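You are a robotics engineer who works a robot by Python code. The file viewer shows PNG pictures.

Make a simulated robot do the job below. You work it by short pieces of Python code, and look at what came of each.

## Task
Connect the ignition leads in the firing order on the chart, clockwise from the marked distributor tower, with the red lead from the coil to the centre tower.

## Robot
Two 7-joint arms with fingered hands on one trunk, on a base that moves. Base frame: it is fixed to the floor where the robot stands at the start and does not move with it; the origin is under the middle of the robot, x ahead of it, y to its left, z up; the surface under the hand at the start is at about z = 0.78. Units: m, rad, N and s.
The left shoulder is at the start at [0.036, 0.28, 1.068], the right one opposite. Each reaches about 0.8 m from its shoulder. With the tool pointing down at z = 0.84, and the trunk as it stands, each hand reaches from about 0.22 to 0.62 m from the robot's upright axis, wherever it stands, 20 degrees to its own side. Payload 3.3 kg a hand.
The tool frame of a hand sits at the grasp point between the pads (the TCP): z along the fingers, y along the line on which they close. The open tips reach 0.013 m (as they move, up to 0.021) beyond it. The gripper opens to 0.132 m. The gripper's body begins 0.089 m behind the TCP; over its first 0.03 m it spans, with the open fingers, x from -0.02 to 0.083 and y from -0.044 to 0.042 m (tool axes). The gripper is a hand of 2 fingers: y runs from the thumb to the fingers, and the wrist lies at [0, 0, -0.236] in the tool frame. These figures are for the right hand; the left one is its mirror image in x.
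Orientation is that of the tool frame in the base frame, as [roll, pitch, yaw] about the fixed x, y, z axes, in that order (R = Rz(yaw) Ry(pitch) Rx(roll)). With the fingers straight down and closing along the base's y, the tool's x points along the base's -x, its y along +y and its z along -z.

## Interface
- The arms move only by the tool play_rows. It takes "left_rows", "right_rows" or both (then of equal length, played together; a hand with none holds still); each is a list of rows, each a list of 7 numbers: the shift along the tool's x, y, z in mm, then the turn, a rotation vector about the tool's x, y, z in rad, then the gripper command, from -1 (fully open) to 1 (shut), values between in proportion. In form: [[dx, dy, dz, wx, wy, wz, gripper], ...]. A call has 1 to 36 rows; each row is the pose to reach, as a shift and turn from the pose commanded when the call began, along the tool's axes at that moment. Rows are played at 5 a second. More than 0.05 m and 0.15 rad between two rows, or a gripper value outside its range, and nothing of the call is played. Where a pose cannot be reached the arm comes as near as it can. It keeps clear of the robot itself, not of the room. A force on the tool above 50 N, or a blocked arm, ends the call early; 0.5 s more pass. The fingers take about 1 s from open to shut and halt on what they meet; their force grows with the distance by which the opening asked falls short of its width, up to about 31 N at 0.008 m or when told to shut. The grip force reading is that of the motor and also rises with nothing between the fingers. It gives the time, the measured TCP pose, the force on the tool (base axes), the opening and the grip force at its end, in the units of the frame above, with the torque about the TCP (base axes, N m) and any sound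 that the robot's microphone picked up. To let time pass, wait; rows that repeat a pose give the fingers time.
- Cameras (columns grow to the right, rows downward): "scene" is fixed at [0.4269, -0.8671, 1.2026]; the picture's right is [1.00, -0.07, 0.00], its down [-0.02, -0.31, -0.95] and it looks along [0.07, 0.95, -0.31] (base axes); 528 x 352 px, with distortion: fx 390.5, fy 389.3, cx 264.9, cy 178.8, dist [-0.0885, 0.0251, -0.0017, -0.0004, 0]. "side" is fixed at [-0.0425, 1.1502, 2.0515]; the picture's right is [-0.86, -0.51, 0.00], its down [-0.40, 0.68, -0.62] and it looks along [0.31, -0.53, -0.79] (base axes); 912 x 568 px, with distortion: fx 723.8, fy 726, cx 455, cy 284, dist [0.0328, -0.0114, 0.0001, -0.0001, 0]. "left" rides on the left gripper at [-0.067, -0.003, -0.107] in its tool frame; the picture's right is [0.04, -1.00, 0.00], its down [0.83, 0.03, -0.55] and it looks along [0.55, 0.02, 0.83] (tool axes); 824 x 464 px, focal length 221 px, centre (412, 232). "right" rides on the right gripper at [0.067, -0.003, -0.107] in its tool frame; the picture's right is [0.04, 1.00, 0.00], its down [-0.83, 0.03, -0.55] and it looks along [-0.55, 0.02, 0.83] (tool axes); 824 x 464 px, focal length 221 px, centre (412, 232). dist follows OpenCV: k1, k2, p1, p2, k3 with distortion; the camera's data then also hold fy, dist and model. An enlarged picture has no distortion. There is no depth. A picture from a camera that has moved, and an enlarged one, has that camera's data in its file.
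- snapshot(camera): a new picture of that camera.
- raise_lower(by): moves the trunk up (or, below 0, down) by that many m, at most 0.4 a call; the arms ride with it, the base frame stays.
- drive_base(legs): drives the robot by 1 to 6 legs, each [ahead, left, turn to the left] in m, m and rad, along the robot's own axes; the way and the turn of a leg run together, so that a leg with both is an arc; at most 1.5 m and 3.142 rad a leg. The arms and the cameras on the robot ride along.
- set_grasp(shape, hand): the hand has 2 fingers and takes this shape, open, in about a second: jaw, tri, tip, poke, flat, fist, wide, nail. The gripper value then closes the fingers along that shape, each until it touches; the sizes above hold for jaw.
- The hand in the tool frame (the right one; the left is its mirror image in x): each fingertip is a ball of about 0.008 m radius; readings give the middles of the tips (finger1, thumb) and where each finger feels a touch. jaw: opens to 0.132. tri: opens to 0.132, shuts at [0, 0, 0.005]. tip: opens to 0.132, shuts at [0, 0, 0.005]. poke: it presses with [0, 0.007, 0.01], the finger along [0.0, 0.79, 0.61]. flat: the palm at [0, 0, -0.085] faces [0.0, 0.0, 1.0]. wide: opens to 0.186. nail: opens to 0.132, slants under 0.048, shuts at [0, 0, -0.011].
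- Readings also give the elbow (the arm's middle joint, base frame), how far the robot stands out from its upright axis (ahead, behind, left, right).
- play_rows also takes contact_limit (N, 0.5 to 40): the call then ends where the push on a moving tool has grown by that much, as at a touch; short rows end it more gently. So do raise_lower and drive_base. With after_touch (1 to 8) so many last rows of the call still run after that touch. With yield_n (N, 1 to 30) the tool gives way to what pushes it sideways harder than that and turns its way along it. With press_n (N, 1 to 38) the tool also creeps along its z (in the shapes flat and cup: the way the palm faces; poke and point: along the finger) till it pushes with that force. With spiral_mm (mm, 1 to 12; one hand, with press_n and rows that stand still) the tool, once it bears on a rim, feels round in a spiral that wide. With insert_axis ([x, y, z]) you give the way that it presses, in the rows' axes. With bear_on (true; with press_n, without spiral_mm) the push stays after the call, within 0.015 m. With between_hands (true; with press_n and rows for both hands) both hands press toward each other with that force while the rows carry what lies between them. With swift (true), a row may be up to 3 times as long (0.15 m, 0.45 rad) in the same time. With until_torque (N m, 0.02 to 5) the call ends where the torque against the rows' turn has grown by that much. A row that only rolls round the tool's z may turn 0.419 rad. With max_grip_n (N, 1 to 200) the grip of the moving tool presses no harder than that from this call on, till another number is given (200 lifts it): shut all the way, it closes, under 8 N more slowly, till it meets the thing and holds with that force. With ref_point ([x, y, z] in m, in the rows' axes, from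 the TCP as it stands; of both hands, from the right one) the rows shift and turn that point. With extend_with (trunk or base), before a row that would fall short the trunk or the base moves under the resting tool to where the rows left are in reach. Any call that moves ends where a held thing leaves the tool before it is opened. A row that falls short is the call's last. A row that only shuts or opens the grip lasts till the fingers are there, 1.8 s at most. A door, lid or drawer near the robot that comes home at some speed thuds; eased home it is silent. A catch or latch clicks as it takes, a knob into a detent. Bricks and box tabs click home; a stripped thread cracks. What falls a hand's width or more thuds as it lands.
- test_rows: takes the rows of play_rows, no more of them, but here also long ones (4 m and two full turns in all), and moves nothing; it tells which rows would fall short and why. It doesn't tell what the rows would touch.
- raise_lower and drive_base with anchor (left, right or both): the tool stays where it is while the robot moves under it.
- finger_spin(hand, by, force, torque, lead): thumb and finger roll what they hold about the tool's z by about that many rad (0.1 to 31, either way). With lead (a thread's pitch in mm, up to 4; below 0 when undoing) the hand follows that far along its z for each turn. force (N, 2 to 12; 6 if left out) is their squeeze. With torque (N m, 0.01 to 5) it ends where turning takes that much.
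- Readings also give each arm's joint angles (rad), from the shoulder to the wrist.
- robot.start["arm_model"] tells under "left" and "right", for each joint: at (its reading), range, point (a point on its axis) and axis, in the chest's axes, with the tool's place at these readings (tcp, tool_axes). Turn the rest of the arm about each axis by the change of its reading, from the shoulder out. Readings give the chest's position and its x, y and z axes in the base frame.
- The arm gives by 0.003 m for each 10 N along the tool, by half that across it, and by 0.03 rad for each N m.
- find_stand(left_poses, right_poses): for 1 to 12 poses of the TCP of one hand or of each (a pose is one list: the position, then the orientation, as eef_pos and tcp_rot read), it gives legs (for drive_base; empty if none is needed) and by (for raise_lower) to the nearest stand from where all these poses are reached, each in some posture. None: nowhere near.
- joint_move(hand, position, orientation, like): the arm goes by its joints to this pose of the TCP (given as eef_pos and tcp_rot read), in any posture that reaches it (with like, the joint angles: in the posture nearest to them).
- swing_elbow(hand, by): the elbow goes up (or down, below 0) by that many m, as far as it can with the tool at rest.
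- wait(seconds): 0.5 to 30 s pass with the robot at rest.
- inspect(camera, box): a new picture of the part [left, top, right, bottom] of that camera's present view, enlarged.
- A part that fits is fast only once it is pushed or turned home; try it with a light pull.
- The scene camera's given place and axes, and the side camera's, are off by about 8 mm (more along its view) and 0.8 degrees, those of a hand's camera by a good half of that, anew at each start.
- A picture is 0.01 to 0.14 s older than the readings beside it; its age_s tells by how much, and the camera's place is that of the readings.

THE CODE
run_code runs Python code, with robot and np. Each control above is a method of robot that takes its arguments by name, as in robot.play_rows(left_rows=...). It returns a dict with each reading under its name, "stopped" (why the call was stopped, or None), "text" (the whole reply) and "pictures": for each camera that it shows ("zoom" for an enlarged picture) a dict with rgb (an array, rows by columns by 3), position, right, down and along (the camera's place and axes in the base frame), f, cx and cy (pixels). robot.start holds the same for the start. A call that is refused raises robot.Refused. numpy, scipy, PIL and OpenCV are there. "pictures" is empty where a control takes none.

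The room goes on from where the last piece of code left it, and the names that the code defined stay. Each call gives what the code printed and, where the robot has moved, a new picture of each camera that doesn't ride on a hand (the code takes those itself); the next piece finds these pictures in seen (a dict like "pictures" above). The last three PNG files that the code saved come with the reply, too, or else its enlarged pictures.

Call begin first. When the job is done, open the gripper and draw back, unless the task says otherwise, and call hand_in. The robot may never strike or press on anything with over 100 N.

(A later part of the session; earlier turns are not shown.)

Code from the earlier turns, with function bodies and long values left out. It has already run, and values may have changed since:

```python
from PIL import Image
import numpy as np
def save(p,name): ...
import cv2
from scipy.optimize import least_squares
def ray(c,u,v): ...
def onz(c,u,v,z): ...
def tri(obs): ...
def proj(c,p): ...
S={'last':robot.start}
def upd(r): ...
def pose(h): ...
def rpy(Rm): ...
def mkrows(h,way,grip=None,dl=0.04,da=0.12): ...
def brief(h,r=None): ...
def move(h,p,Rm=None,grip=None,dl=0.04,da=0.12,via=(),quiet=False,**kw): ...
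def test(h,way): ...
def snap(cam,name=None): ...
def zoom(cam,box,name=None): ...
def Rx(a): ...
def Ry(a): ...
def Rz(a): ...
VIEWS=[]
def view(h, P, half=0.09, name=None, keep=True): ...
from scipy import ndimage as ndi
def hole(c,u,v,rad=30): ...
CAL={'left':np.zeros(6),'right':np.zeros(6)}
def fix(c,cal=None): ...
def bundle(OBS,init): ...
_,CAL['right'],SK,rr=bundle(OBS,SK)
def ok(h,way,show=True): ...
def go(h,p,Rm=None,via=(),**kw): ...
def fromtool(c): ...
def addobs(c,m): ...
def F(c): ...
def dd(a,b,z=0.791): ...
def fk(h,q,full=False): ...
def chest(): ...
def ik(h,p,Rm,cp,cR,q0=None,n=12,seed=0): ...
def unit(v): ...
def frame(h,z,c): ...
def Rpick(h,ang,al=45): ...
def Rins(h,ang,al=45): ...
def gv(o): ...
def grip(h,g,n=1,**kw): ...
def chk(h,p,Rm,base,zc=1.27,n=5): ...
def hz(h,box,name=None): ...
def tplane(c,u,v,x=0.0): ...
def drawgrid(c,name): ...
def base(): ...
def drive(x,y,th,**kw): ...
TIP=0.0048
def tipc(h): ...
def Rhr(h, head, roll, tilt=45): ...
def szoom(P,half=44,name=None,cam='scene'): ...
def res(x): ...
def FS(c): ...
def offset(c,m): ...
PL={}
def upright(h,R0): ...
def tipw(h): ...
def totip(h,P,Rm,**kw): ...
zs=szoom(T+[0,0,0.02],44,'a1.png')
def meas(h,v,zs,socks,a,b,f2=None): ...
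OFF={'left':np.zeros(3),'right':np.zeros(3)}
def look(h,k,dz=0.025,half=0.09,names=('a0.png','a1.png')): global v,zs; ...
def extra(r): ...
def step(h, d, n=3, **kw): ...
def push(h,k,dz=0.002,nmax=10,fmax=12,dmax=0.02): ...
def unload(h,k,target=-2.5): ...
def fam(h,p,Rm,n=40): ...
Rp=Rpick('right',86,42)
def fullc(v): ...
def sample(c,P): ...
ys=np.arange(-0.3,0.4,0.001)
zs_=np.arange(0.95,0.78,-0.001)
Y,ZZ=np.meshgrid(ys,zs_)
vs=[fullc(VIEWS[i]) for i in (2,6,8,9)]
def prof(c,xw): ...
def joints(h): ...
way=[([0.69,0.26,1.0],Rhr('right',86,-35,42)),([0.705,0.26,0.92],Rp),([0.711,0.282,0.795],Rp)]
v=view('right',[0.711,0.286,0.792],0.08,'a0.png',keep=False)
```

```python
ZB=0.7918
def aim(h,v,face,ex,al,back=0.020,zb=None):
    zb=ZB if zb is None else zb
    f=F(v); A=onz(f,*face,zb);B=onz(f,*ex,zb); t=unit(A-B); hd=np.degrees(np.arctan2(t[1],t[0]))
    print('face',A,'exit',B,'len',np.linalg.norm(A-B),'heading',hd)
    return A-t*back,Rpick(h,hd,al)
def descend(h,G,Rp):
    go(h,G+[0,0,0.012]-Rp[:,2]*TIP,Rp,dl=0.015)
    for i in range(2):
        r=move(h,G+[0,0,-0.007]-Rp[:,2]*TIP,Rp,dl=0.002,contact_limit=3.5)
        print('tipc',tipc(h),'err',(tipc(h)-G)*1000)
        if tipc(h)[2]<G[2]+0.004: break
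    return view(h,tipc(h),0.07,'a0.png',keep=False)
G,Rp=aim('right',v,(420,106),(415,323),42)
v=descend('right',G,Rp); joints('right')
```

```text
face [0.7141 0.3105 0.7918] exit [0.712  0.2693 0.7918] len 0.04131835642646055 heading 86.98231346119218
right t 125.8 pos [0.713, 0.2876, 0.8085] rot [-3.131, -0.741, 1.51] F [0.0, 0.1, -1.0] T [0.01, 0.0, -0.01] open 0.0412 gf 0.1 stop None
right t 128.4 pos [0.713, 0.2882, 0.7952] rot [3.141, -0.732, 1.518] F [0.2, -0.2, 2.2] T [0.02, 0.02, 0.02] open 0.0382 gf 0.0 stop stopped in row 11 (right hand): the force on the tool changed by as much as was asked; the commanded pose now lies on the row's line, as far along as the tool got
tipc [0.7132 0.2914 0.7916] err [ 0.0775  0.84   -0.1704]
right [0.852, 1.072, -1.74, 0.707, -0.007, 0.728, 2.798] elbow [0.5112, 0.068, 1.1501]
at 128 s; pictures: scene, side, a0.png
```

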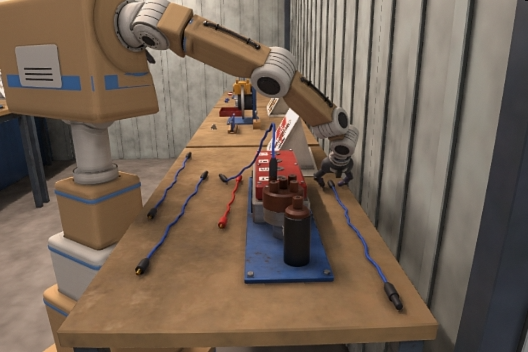

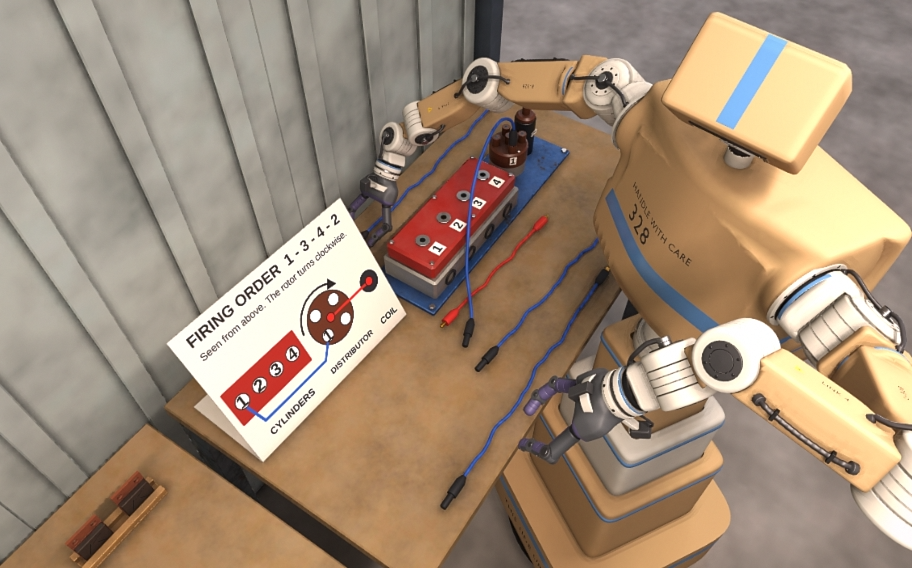

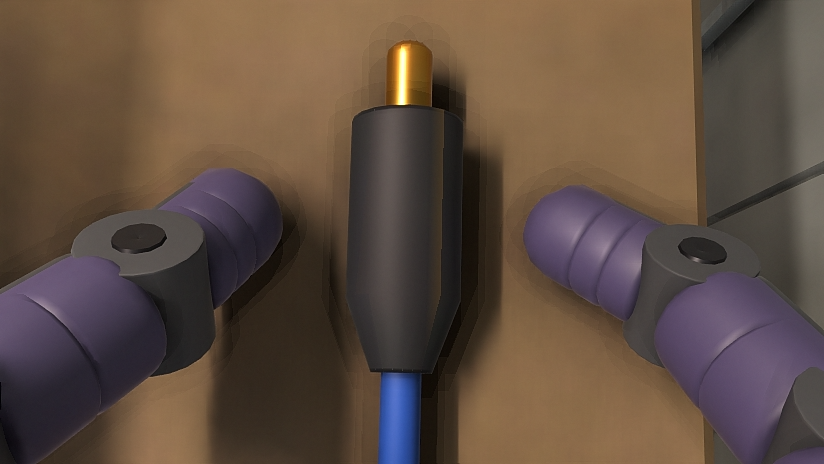

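```python
def close(h):
    step(h,[0,0,0.001],2)
    grip(h,gv(0.02),2); r=grip(h,1.0,3); print(r.get(h+'_touch'))
close('right')
p,Rm=pose('right')
go('right',p+[0,-0.04,0.10],Rm,via=[(p+[0,-0.002,0.02],Rm)],dl=0.015)
v=view('right',tipc('right'),0.07,'a0.png',keep=False)
way=[([0.69,0.18,1.0],Rhr('right',88,-15,42)),([0.67,0.12,1.04],Rhr('right',92,-75,44)),([0.65,0.07,1.04],Rhr('right',100,-135,46)),([0.62,0.02,1.03],Rhr('right',110,-180,48)),(SK['T3']+[0,0,0.06],Rins('right',110,42)),(SK['T3']+[0,0,0.015],Rins('right',110,42))]
print(ok('right',way))
```

```text
right t 130.3 pos [0.7131, 0.2883, 0.7946] rot [3.138, -0.732, 1.515] F [0.2, -0.4, 0.6] T [0.0, -0.04, -0.02] open 0.0197 gf 4.9 stop None
  tips [[-0.0001, 0.0145, 0.0038], [0.0003, -0.0161, 0.0032]]
right t 131.3 pos [0.713, 0.2885, 0.7944] rot [3.138, -0.732, 1.515] F [0.2, -0.2, 0.0] T [0.0, 0.03, 0.0] open 0.0186 gf 31.0 stop None
  tips [[0.0002, 0.0137, 0.0031], [0.0002, -0.0137, 0.0038]]
[[-0.0001, 0.009, 0.0035], [0.0, -0.0093, 0.0035]]
right t 133.5 pos [0.7123, 0.2475, 0.896] rot [3.133, -0.731, 1.525] F [-0.7, -0.2, -0.8] T [0.02, -0.02, -0.02] open 0.0186 gf 31.2 stop None
right hand would fall short: row 13, 14, 15, 16, 17 (row 13: joint 5, 7 at its end (1 is at the shoulder); short by 0.005 m and 1.815 rad; another posture of the arm reaches the last pose; with extend_with the robot looks for a place from which the rows are in reach)
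right fingertips at the last pose, as now bent (base frame): [[0.526, -0.037, 0.944], [0.553, -0.027, 0.944]]
False
at 134 s; pictures: scene, side, a0.png
```

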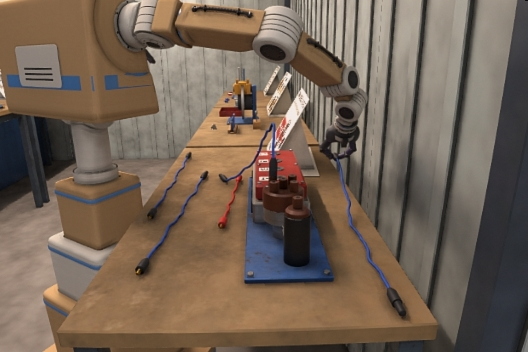

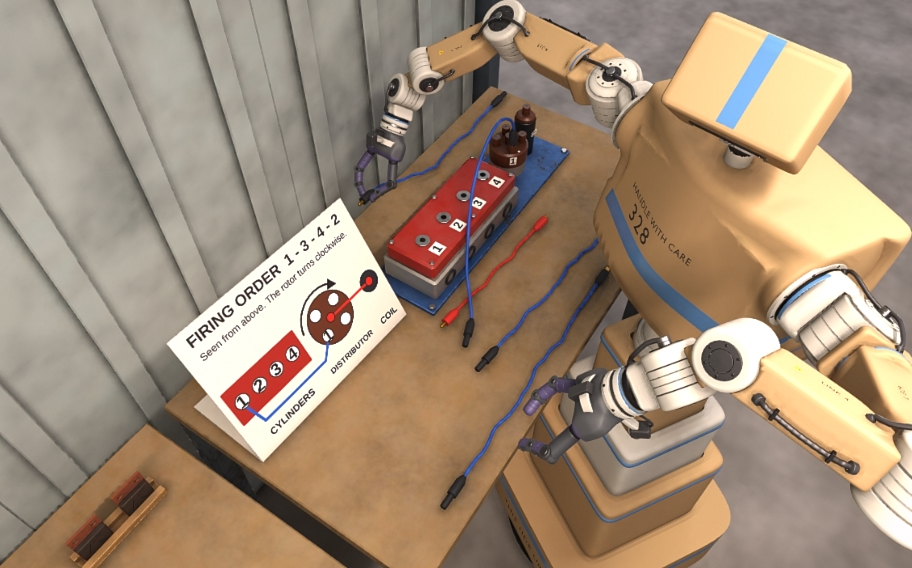

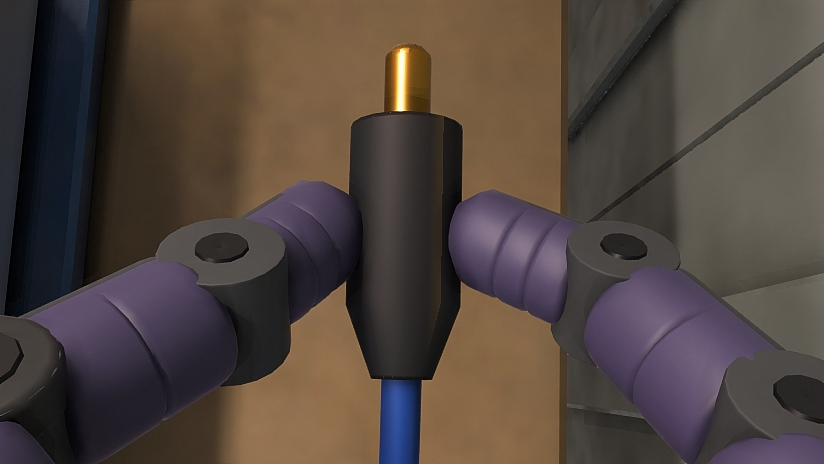

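```python
z=szoom(tipc('right'),76,'a0.png',cam='side')
z2=szoom([0.68,-0.3,0.79],50,'a1.png')
for b in [(0.0,0.05,55),(0.0,0.1,70),(0.0,0.05,40)]:
  for y in (-0.28,-0.15):
    print(b,y,chk('right',[0.685,y,0.795],Rpick('right',-93,35),b,1.25,6))
for b in [(0.0,0.05,-55),(0.0,0.05,-70)]:
  for y in (-0.15,0.0):
    print('L',b,y,chk('left',[0.685,y,0.795],Rpick('left',-93,35),b,1.25,4))
```

```text
(0.0, 0.05, 55) -0.28 ('0.42', array([1.  , 0.69, 1.92, 0.59, 1.04, 0.33, 1.27]), array([ 0.51, -0.07,  1.13]))
(0.0, 0.05, 55) -0.15 ('0.48', array([1.18, 0.51, 2.08, 0.59, 0.98, 0.66, 1.33]), array([ 0.5 , -0.01,  1.14]))
(0.0, 0.1, 70) -0.28 ('0.62', array([-0.1 ,  1.4 , -1.22,  0.74, -0.84,  0.25, -0.78]), array([ 0.54, -0.07,  1.17]))
(0.0, 0.1, 70) -0.15 ('0.37', array([0.87, 0.69, 1.96, 0.92, 1.1 , 0.11, 1.23]), array([0.52, 0.1 , 1.11]))
(0.0, 0.05, 40) -0.28 ('0.24', array([ 0.83,  0.67, -0.27,  0.27, -0.31, -1.35, -2.51]), array([ 0.46, -0.16,  1.11]))
(0.0, 0.05, 40) -0.15 None
L (0.0, 0.05, -55) -0.15 ('0.38', array([ 0.89,  0.3 ,  0.99,  0.41, -0.08, -1.18,  0.08]), array([0.46, 0.07, 1.09]))
L (0.0, 0.05, -55) 0.0 ('0.52', array([ 0.75,  1.01, -0.94,  0.68, -0.94,  0.4 ,  2.01]), array([0.51, 0.22, 1.13]))
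L (0.0, 0.05, -70) -0.15 ('0.64', array([ 0.48,  1.1 , -0.66,  0.87, -0.82,  0.25,  2.25]), array([0.54, 0.13, 1.13]))
L (0.0, 0.05, -70) 0.0 ('0.66', array([-0.46,  1.19,  0.15,  1.07, -0.81,  0.39,  2.13]), array([0.52, 0.24, 1.14]))
at 134 s; pictures: a0.png, a1.png
```

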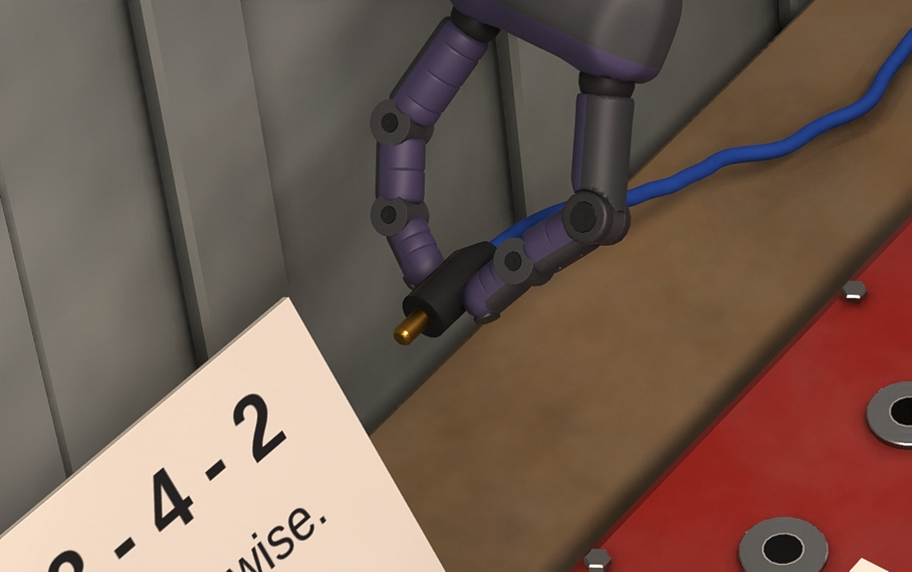

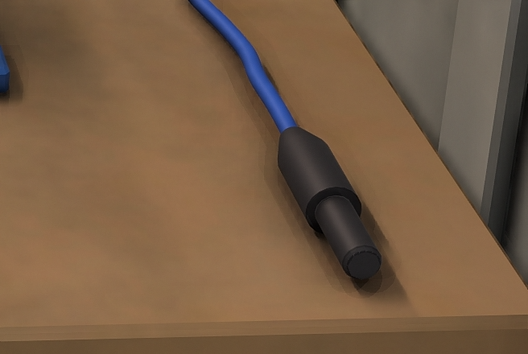

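```python
way=[([0.70,0.245,1.02],Rhr('right',87,-10,42)),([0.68,0.21,1.07],Rhr('right',92,-70,44)),([0.66,0.16,1.06],Rhr('right',100,-130,46)),([0.64,0.13,1.04],Rhr('right',110,-180,48))]
print(ok('right',way))
go('right',*way[1],via=way[:1],dl=0.02,da=0.1); joints('right')
go('right',*way[3],via=way[2:3],dl=0.02,da=0.1); joints('right')
szoom([0.65,0,0.95],130,'a1.png')
snap('right','a0.png')
for b in [(0.0,0.1,55),(0.0,0.05,55),(0.0,0.1,45),(0.0,0.05,45),(0,0.05,35)]:
    print(b,chk('right',SK['T3']+[0,0,0.025],Rins('right',110,42),b,1.267,4))
```

```text
right hand would fall short: row 13, 14 (row 13: joint 5, 7 at its end (1 is at the shoulder); short by 0.005 m and 2.269 rad; another posture of the arm reaches the last pose; with extend_with the robot looks for a place from which the rows are in reach)
right fingertips at the last pose, as now bent (base frame): [[0.627, 0.127, 1.037], [0.653, 0.137, 1.037]]
False
right t 138.3 pos [0.6811, 0.2115, 1.0693] rot [2.406, -0.242, 2.919] F [-1.2, -0.2, 0.2] T [0.0, 0.04, -0.03] open 0.0187 gf 31.5 stop None
right [1.424, 1.67, -1.246, 1.297, -1.272, 0.6, 1.052] elbow [0.4853, -0.0585, 1.2731]
right t 143.3 pos [0.6405, 0.1286, 1.0404] rot [3.139, 0.838, -1.22] F [0.1, -0.2, 0.0] T [0.02, 0.03, 0.0] open 0.0187 gf 31.0 stop None
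right [0.367, 1.869, -0.948, 1.204, -0.695, 1.267, -1.052] elbow [0.4739, -0.0572, 1.323]
(0.0, 0.1, 55) ('0.02', array([-1.08,  1.09,  1.09,  1.46, -1.44,  0.62, -1.48]), array([ 0.41, -0.27,  1.2 ]))
(0.0, 0.05, 55) ('0.12', array([-0.94,  1.11,  0.99,  1.6 , -1.35,  0.54, -1.28]), array([ 0.42, -0.31,  1.19]))
(0.0, 0.1, 45) ('0.22', array([-0.67,  1.38,  0.54,  1.44, -1.24,  0.69, -1.34]), array([ 0.41, -0.29,  1.22]))
(0.0, 0.05, 45) ('0.43', array([-0.45,  1.43,  0.26,  1.56, -1.03,  0.65, -1.11]), array([ 0.43, -0.33,  1.22]))
(0, 0.05, 35) ('0.08', array([-1.08,  2.08,  0.15,  1.5 ,  0.18,  0.85, -0.44]), array([ 0.44, -0.29,  1.31]))
at 144 s; pictures: scene, side, a1.png, a0.png
```

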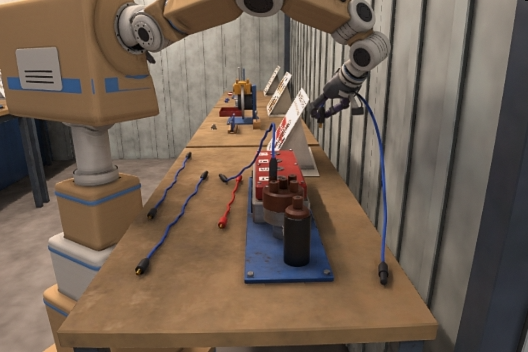

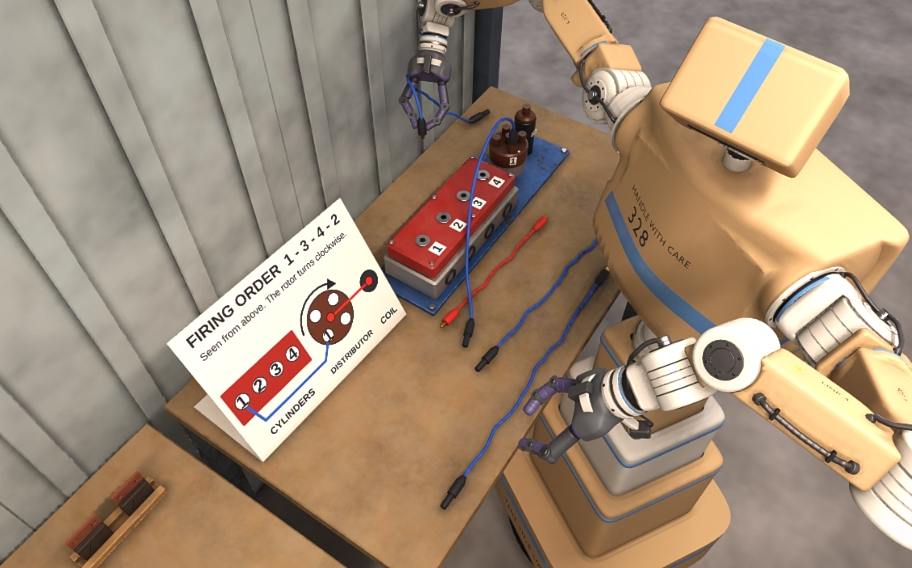

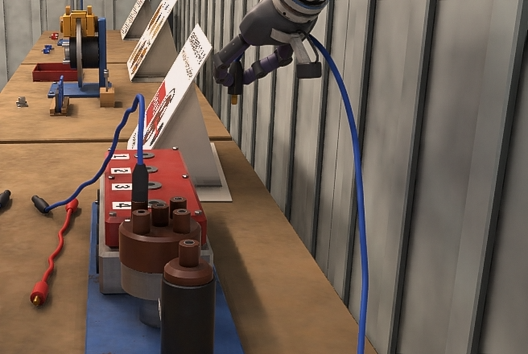

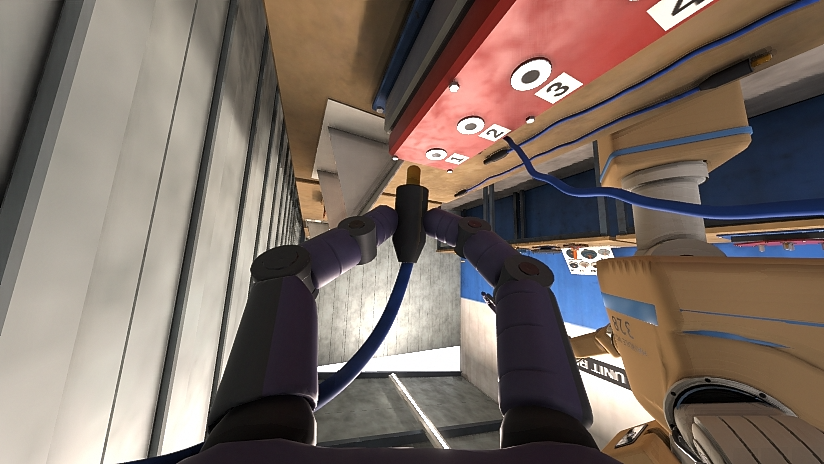

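```python
r=drive(-0.005,0.07,45,anchor='right'); joints('right')
way=[([0.60,0.03,1.02],Rins('right',110,42)),(SK['T3']+[0,0,0.06],Rins('right',110,42)),(SK['T3']+[0,0,0.015],Rins('right',110,42))]
print(ok('right',way))
```

```text
base [-0.0067, 0.0694, 0.785] stop None L [0.1733, 0.5009, 1.17] R [0.6409, 0.1289, 1.0402]
right [-1.077, 2.135, 0.501, 1.171, -0.117, 1.021, -0.295] elbow [0.4906, -0.1703, 1.3096]
True
at 151 s; pictures: scene, side
```

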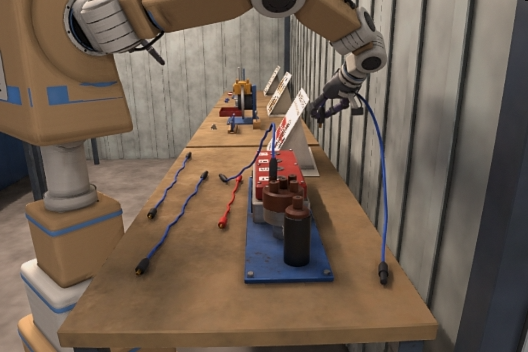

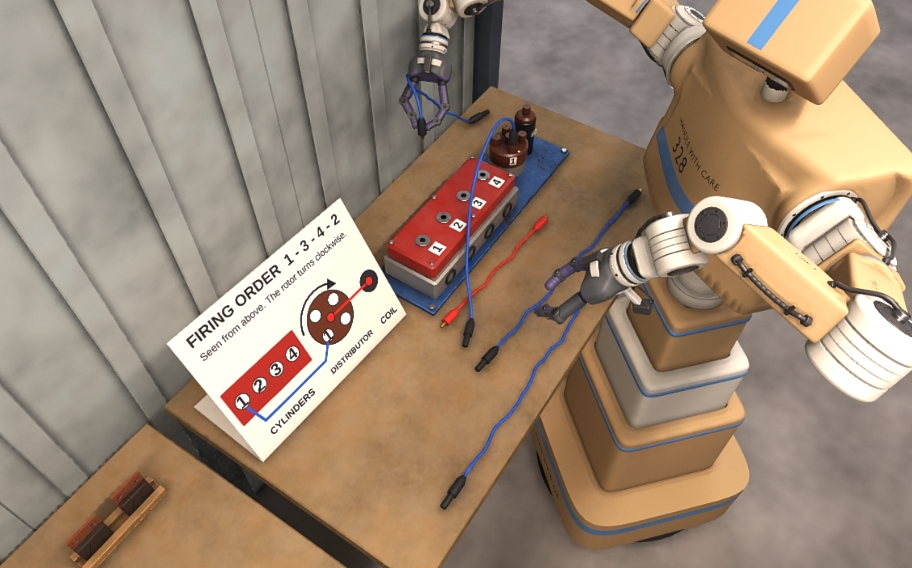

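```python
go('right',SK['T3']+[0.035,-0.005,0.07],Rins('right',110,42),via=[([0.61,0.02,1.02],Rins('right',110,42))],dl=0.012)
joints('right')
szoom([0.62,-0.05,0.93],110,'a1.png')
v=view('right',tipc('right')-[0,0,0.03],0.11,'a0.png',keep=False)
szoom(tipc('right'),90,'a2.png',cam='side')
```

```text
right t 154.4 pos [0.5763, -0.0404, 1.0019] rot [-3.141, 0.841, -1.219] F [0.0, 0.0, 0.0] T [0.01, 0.05, 0.03] open 0.0186 gf 30.8 stop None
right [-0.099, 1.819, -0.473, 1.503, -0.417, 1.004, -0.787] elbow [0.4358, -0.2934, 1.3113]
at 155 s; pictures: scene, side, a1.png, a0.png, a2.png
```

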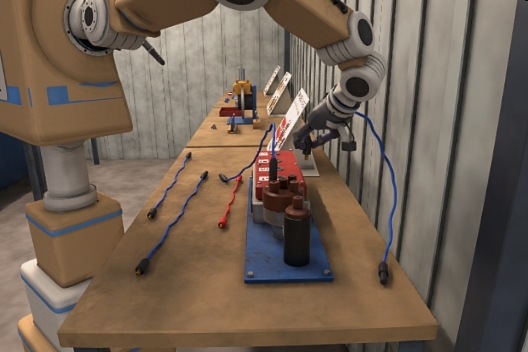

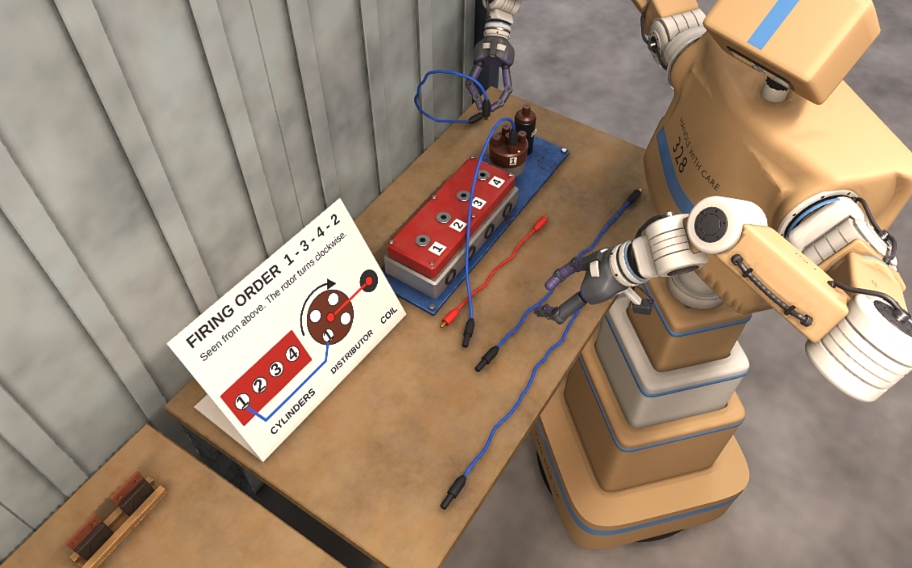

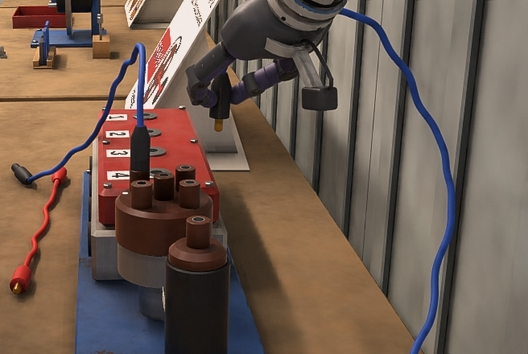

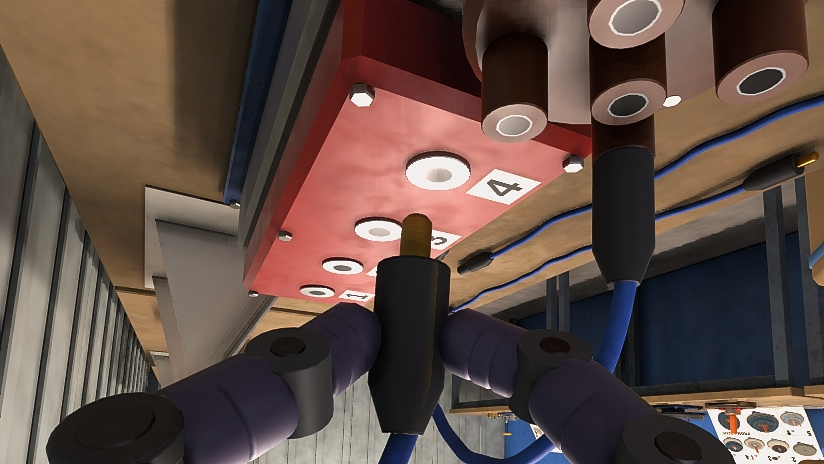

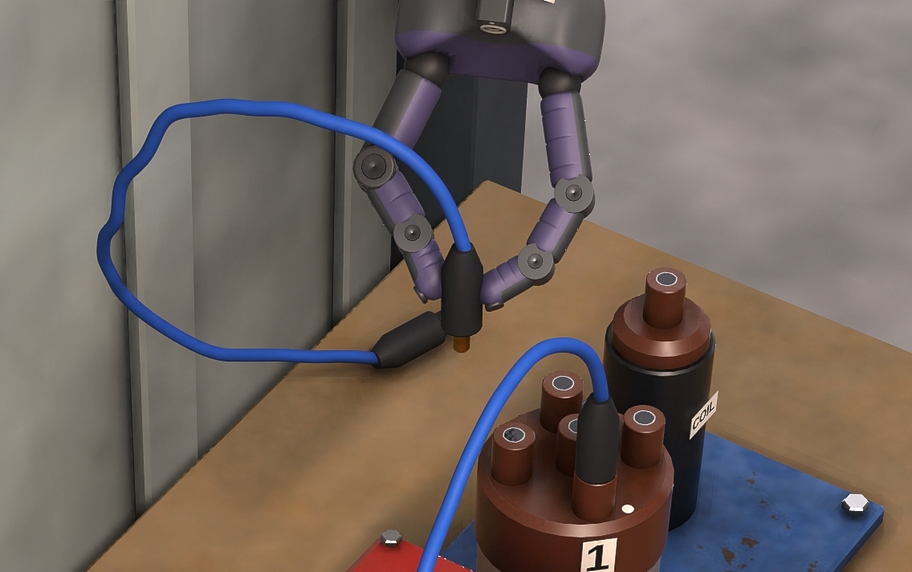

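```python
zd=szoom(tipc('right'),90,None,cam='side')
zc_=szoom(SK['c3'],76,'a0.png',cam='side')
for k in ('c1','c2','c3','c4'): print(k,proj(zc_,SK[k]))
SD=dict(T3=(513.5,435),T4=(562,383),T2=(645,418),coil=(666,279))
for k in SD: print(k,proj(zd,SK[k]),SD[k],hole(zd,*SD[k]))
```

```text
c1 [209.4115 554.2475]
c2 [335.4021 415.6543]
c3 [454.061  284.3562]
c4 [565.7874 159.6169]
T3 [515.1973 429.1342] (513.5, 435) (np.float64(513.2043010752689), np.float64(434.35483870967744), np.int64(186))
T4 [563.2041 377.5534] (562, 383) (np.float64(562.5168539325842), np.float64(382.6179775280899), np.int64(178))
T2 [643.9497 410.9859] (645, 418) (np.float64(643.8415300546449), np.float64(417.2896174863388), np.int64(183))
coil [663.2756 275.0185] (666, 279) (np.float64(666.2590361445783), np.float64(278.4698795180723), np.int64(166))
at 155 s; pictures: a0.png
```

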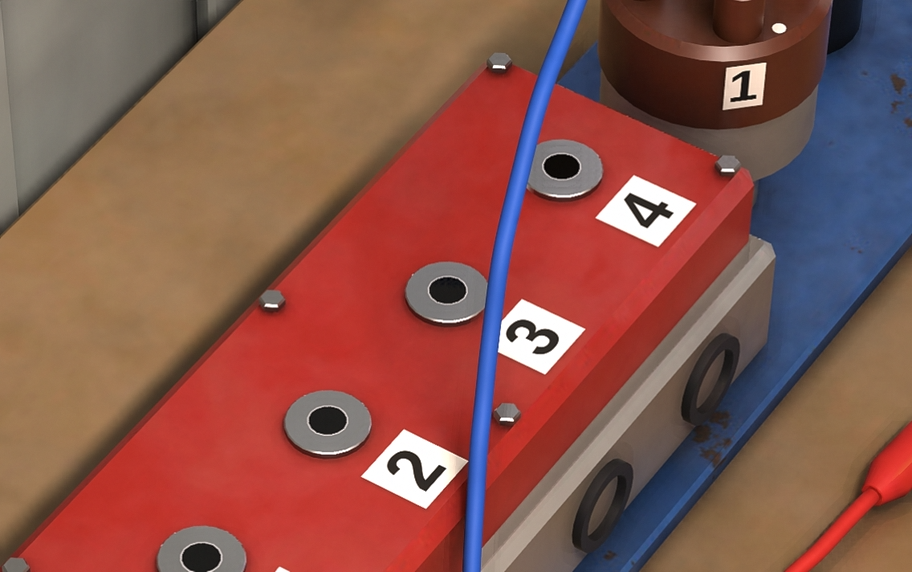

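```python
SD2=dict(c1=(201,557),c2=(327,420),c3=(447,289),c4=(562,166))
ob=[(zd,k,hole(zd,*SD[k])[:2]) for k in SD]+[(zc_,k,(hole(zc_,*SD2[k]) or SD2[k])[:2]) for k in SD2]
def res(x): return np.r_[np.concatenate([proj(fix(c,x),SK[k])-uv for c,k,uv in ob])/0.7,x[:3]/0.008,x[3:]/0.014]
s=least_squares(res,np.zeros(6),x_scale=0.001); CAL['side']=s.x; print(s.x,s.fun.round(1))
def FD(c): return fix(c,CAL['side'])
tip=meas('right',v,None,dict(T3=(514,125),C=(628,104),T2=(762,81),T4=(635,16),c4=(438,174)),[(417,219),(403,432)],[(461.5,347),(463,250)],f2=FD(zd))
Ri=upright('right',pose('right')[1])
totip('right',SK['T3']+OFF['right']+[0,0,0.007],Ri,via=[(SK['T3']+OFF['right']+[0.005,0,0.022]-Ri@PL['right']['tip'],Ri)],dl=0.008,da=0.04)
def look(h,k,dz=0.025,half=0.09,cams=('scene','side')):
    global v,zs,zd
    P=SK[k]+[0,0,dz]
    v=view(h,P+OFF[h],half,'a0.png',keep=False)
    print('hand: hole',proj(F(v),SK[k]+OFF[h]),'tip',proj(F(v),tipw(h)))
    if 'scene' in cams:
        zs=szoom(P,44,'a1.png'); print('scene: hole',proj(FS(zs),SK[k]),'tip',proj(FS(zs),tipw(h)-OFF[h]))
    if 'side' in cams:
        zd=szoom(P,76,'a2.png',cam='side'); print('side: hole',proj(FD(zd),SK[k]),'tip',proj(FD(zd),tipw(h)-OFF[h]))
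look('right','T3')
```

```text
[ 0.0061 -0.0115 -0.0017 -0.0061 -0.001  -0.0116] [ 1.4 -0.7  0.7 -0.3 -0.8 -0.4 -2.2  2.4 -1.9  1.4  0.5  0.   1.3 -0.8  0.7 -1.6  0.8 -1.4 -0.2 -0.4 -0.1 -0.8]
offset [ 0.0044 -0.0001 -0.0018] res [-0.1 -0.7  0.2 -0.5  0.5  0.3  0.1  1.3 -1.3 -1.6]
tip [ 0.57   -0.0362  0.9677] [0.3, 0.3] axis [-0.0264 -0.0089 -0.9996] [0.3, 0.3] len 0.054198394192643336 tool {'tip': array([0.0238, 0.0004, 0.0273]), 'ax': array([0.7445, 0.0282, 0.667 ])}
right t 157.0 pos [0.5427, -0.0379, 0.9722] rot [-3.105, 0.835, -1.192] F [0.5, 0.3, -1.0] T [0.03, 0.04, -0.03] open 0.0186 gf 30.7 stop None
hand: hole [414.9346 118.1788] tip [422.1951 149.266 ]
scene: hole [288.8093 229.0864] tip [282.9402 213.014 ]
side: hole [453.1798 342.0084] tip [458.5325 332.308 ]
at 157 s; pictures: scene, side, a0.png, a1.png, a2.png
```

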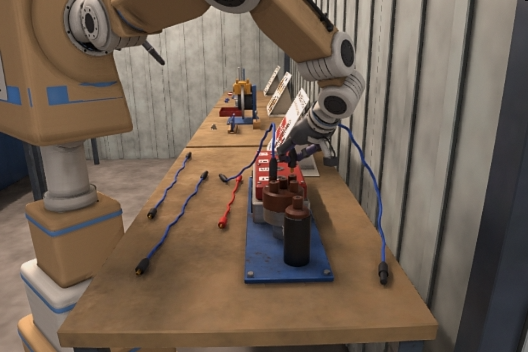

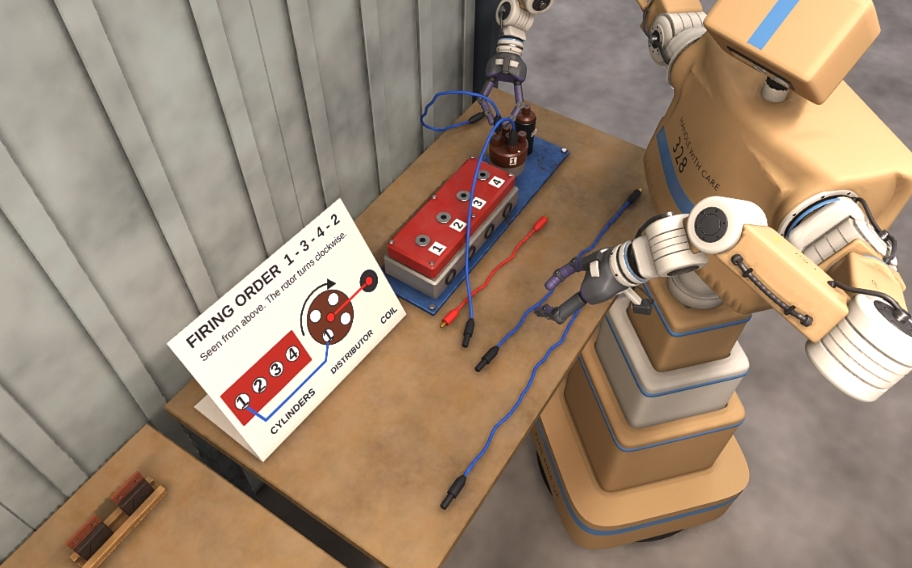

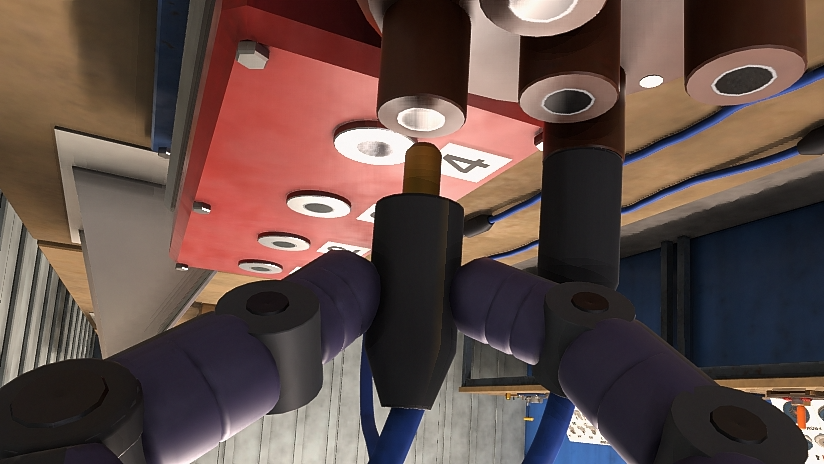

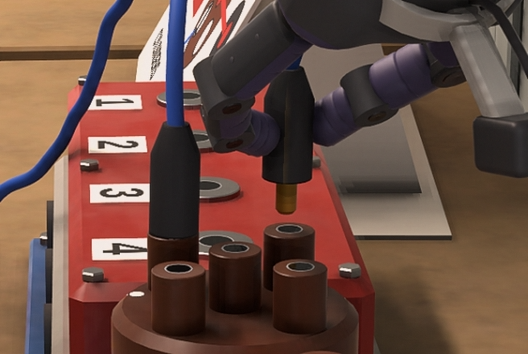

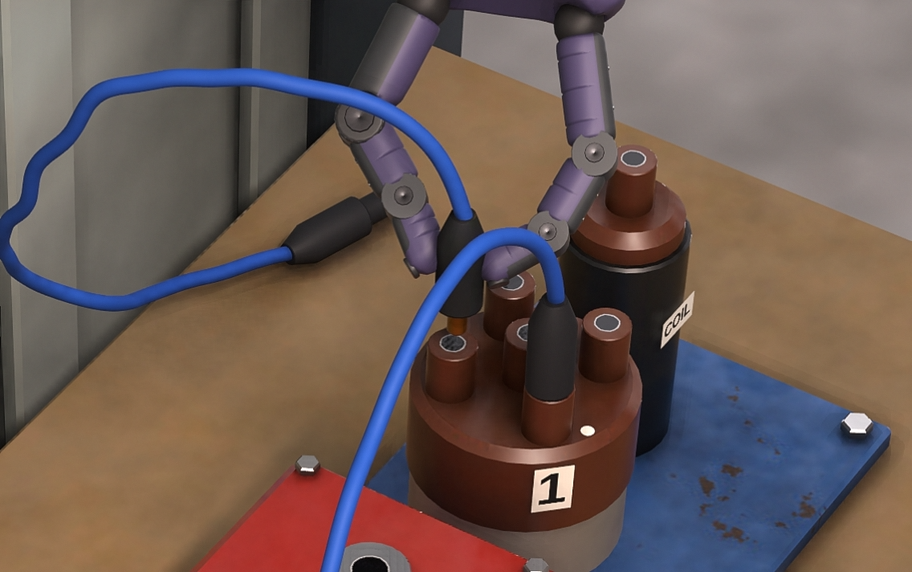

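```python
tip=meas('right',v,None,dict(T3=(421,119),C=(568,101),T2=(744,81),c3=(319,204)),[(422,149),(407,407)],[(456.5,330),(463,215)],f2=FD(zd))
print('scene check',proj(FS(zs),tip),'(286,211)')
e=SK['T3']-tip; print(e*1000)
r=step('right',[e[0],e[1],e[2]+0.002]); print((SK['T3']+OFF['right']-tipw('right'))*1000)
r=push('right','T3',0.002,5,6,0.006)
look('right','T3')
```

```text
offset [ 0.0026  0.0008 -0.0026] res [ 0.7 -0.6 -0.1 -0.1 -0.1  0.6 -1.2  0.2]
tip [ 0.5386 -0.0339  0.9384] [0.3, 0.3] axis [-0.013   0.0243 -0.9996] [0.2, 0.2] len 0.054794386382450204 tool {'tip': array([0.0236, 0.0006, 0.0282]), 'ax': array([0.7226, 0.0284, 0.6906])}
scene check [286.7263 212.136 ] (286,211)
[ 0.8845 -0.2129 -6.6431]
[-0.767   0.305  -1.7386]
[-1.   0.9  0.6] [-0.3  -0.42 -0.29] 0.0186 None []
[0.6 0.4 2.8] [ 0.06  0.28 -0.43] 0.0186 None []
[-1.1 -0.2  3.9] [-0.31 -0.39  2.37] 0.0187 None []
[-0.1  0.8  4.2] [-0.35 -0.15  4.51] 0.0185 None []
[-0.1  1.4  6. ] [-0.62 -0.52  3.07] 0.0185 None []
hand: hole [408.6461 120.3827] tip [412.3971  91.4796]
scene: hole [288.8093 229.0864] tip [289.3071 245.3281]
side: hole [453.1798 342.0084] tip [453.9364 351.6204]
at 161 s; pictures: scene, side, a0.png, a1.png, a2.png
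```

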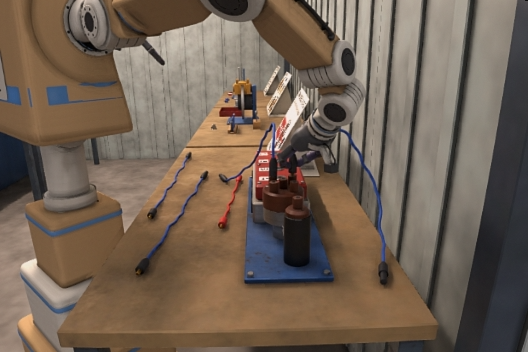

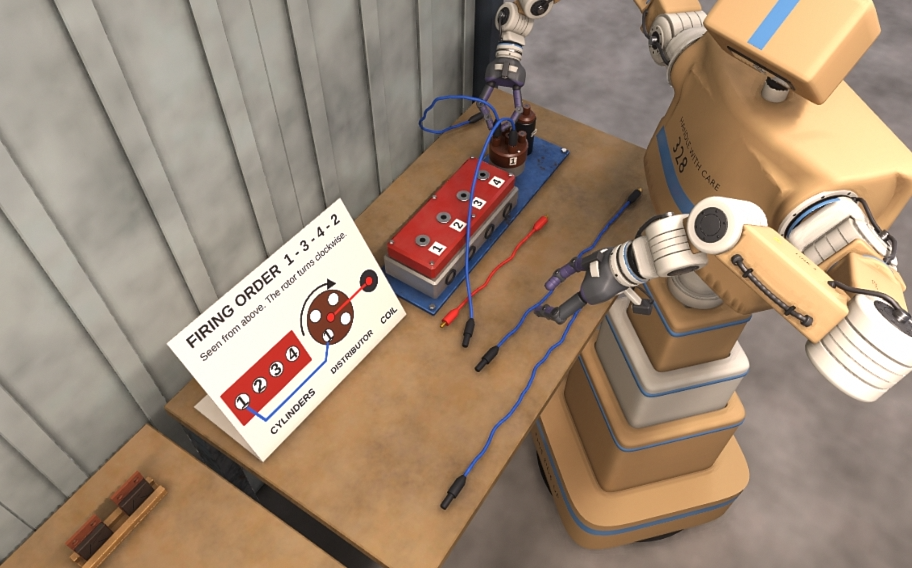

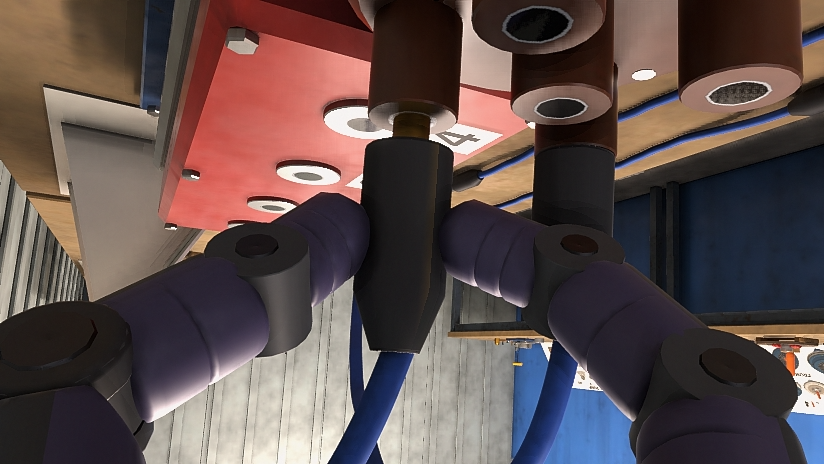

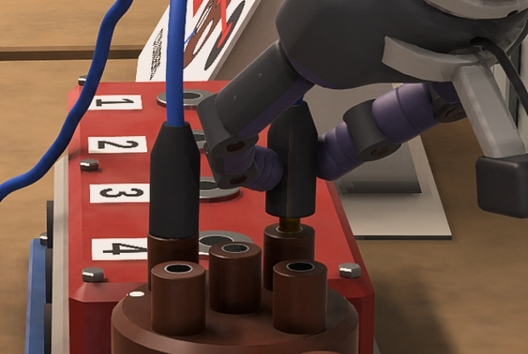

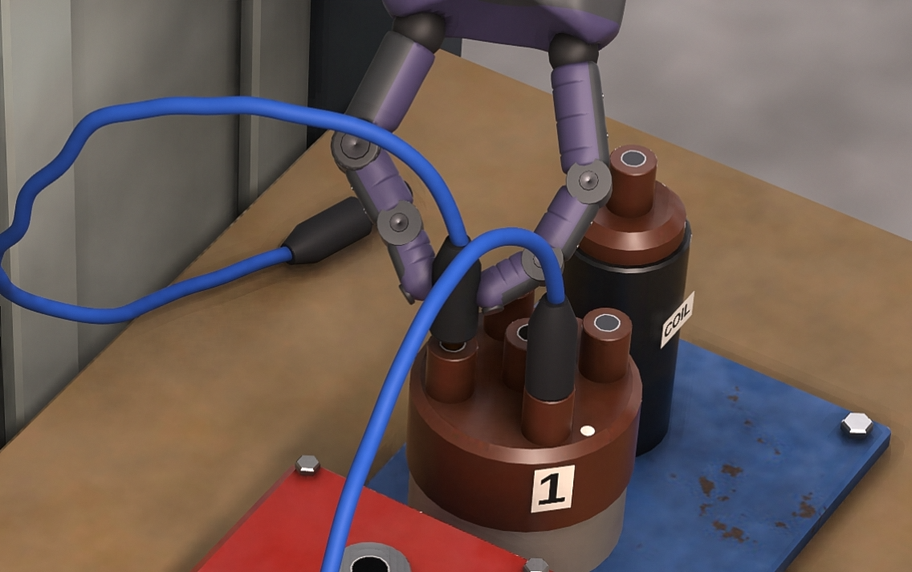

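```python
def seat(h,k,dz=0.002,nmax=14,fmax=26,dmax=0.018):
    snapped=False
    for i in range(nmax):
        r=step(h,[0,0,-dz]); d=SK[k]+OFF[h]-tipw(h); f=np.array(r.get(h+'_mean force',r[h+'_wrist_force']))
        print((d*1000).round(1),f,r[h+'_opening'],r['stopped'],extra(r))
        if snapped: break
        if 'snap' in r['text']: snapped=True
        if np.linalg.norm(f)>fmax or d[2]>dmax or r['stopped']: break
    return snapped
step('right',[-0.001,0,0])
sn=seat('right','T3')
if sn: unload('right','T3')
look('right','T3')
```

```text
[-0.4 -0.5  8.6] [1.39 0.12 5.62] 0.0185 None []
[-0.1  0.5  8.1] [ 1.12 -0.17  7.54] 0.0186 None []
[-0.8  0.5  8.9] [ 0.13 -0.82 10.18] 0.0189 None []
[ 0.8 -0.6 10. ] [ 0.44 -0.24 12.73] 0.019 None []
[-0.1 -0.8 14. ] [ 0.79  0.09 10.13] 0.019 None ['heard: snap']
[-0.8  0.1 15. ] [ 0.3  -0.28 12.7 ] 0.019 None []
[-0.7  0.4 14.6] [1.37, 0.71, 5.06] []
[ 1.2  1.4 14.4] [2.0, 2.23, -0.31] []
[ 1.3  1.5 14.2] [2.18, 2.54, -3.18] []
hand: hole [405.6048 121.4078] tip [417.8571  57.4366]
scene: hole [288.8093 229.0864] tip [285.2828 266.0774]
side: hole [453.1798 342.0084] tip [455.9964 368.8857]
at 169 s; pictures: scene, side, a0.png, a1.png, a2.png
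```

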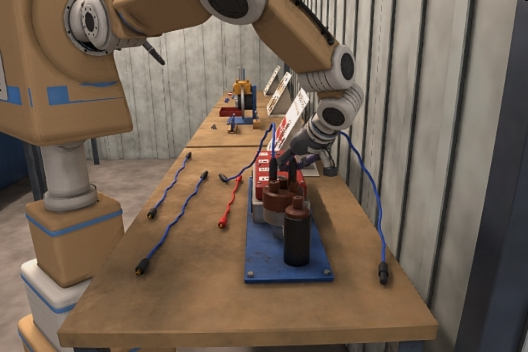

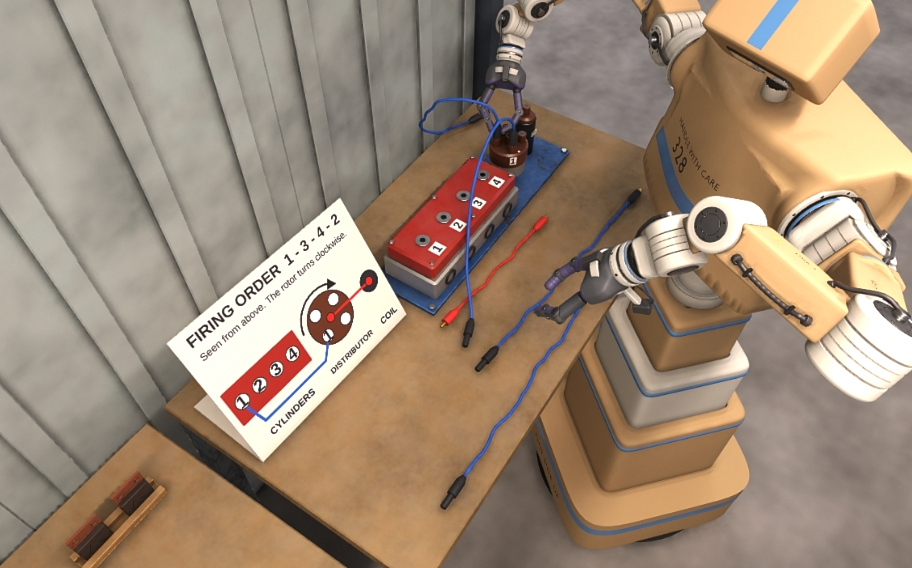

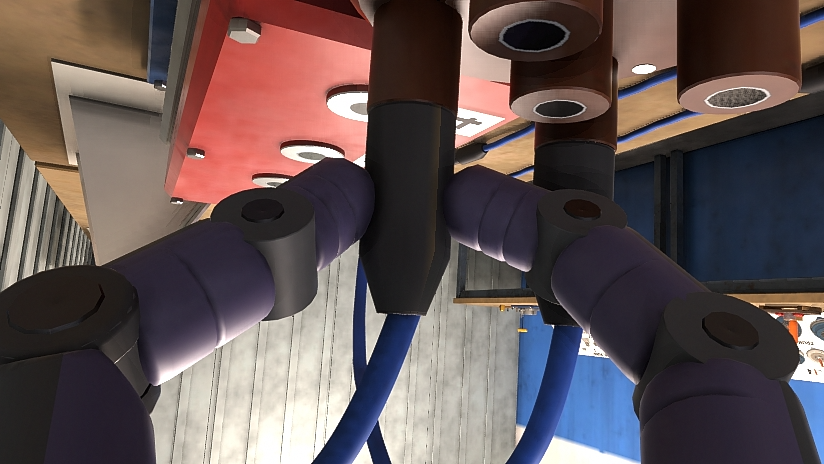

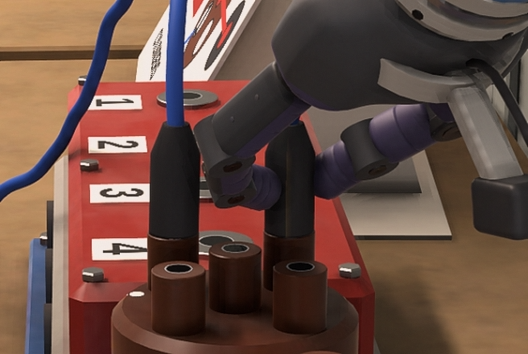

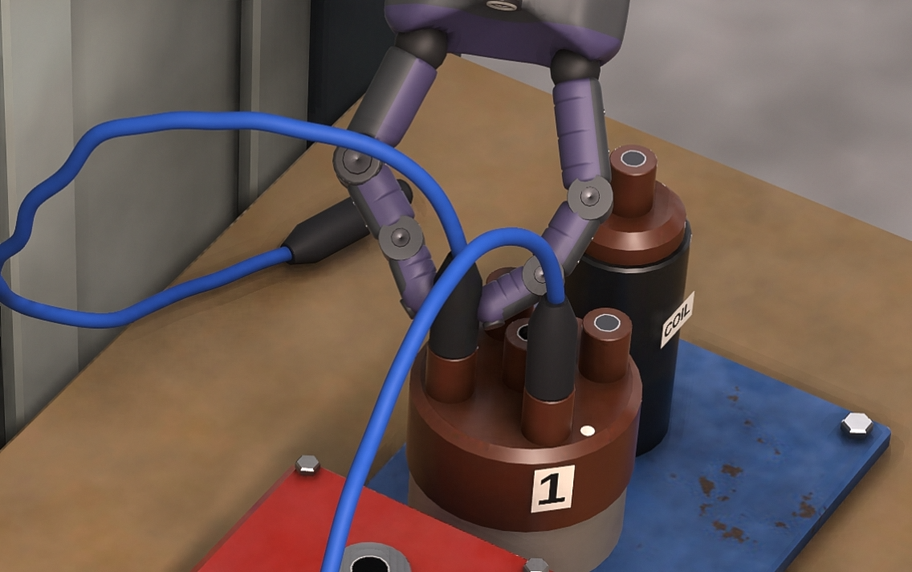

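```python
def release(h,o=0.032,dist=0.09,up=0.05,side=(0,0,0)):
    step(h,[0,0,-0.001],2)
    grip(h,gv(o),2)
    p,Rm=pose(h); back=-unit([Rm[0,2],Rm[1,2],0])
    go(h,p+back*dist+[0,0,up]+np.array(side),Rm,via=[(p+back*0.025+[0,0,0.012],Rm)],dl=0.012)
release('right',0.03,0.08,0.08)
szoom([0.62,-0.05,0.93],110,'a1.png')
szoom([0.6,-0.08,0.9],110,'a2.png',cam='side')
```

```text
right t 170.2 pos [0.5434, -0.0382, 0.9525] rot [-3.103, 0.833, -1.19] F [0.3, 0.3, 0.4] T [0.0, 0.02, -0.01] open 0.0289 gf 0.0 stop None
  tips [[0.0, 0.0226, 0.0052], [0.0, -0.0221, 0.0042]]
right t 172.9 pos [0.5702, -0.1147, 1.0321] rot [-3.103, 0.831, -1.19] F [-0.5, 0.1, -0.9] T [0.01, -0.01, -0.01] open 0.0297 gf 0.0 stop None
at 173 s; pictures: scene, side, a1.png, a2.png
```

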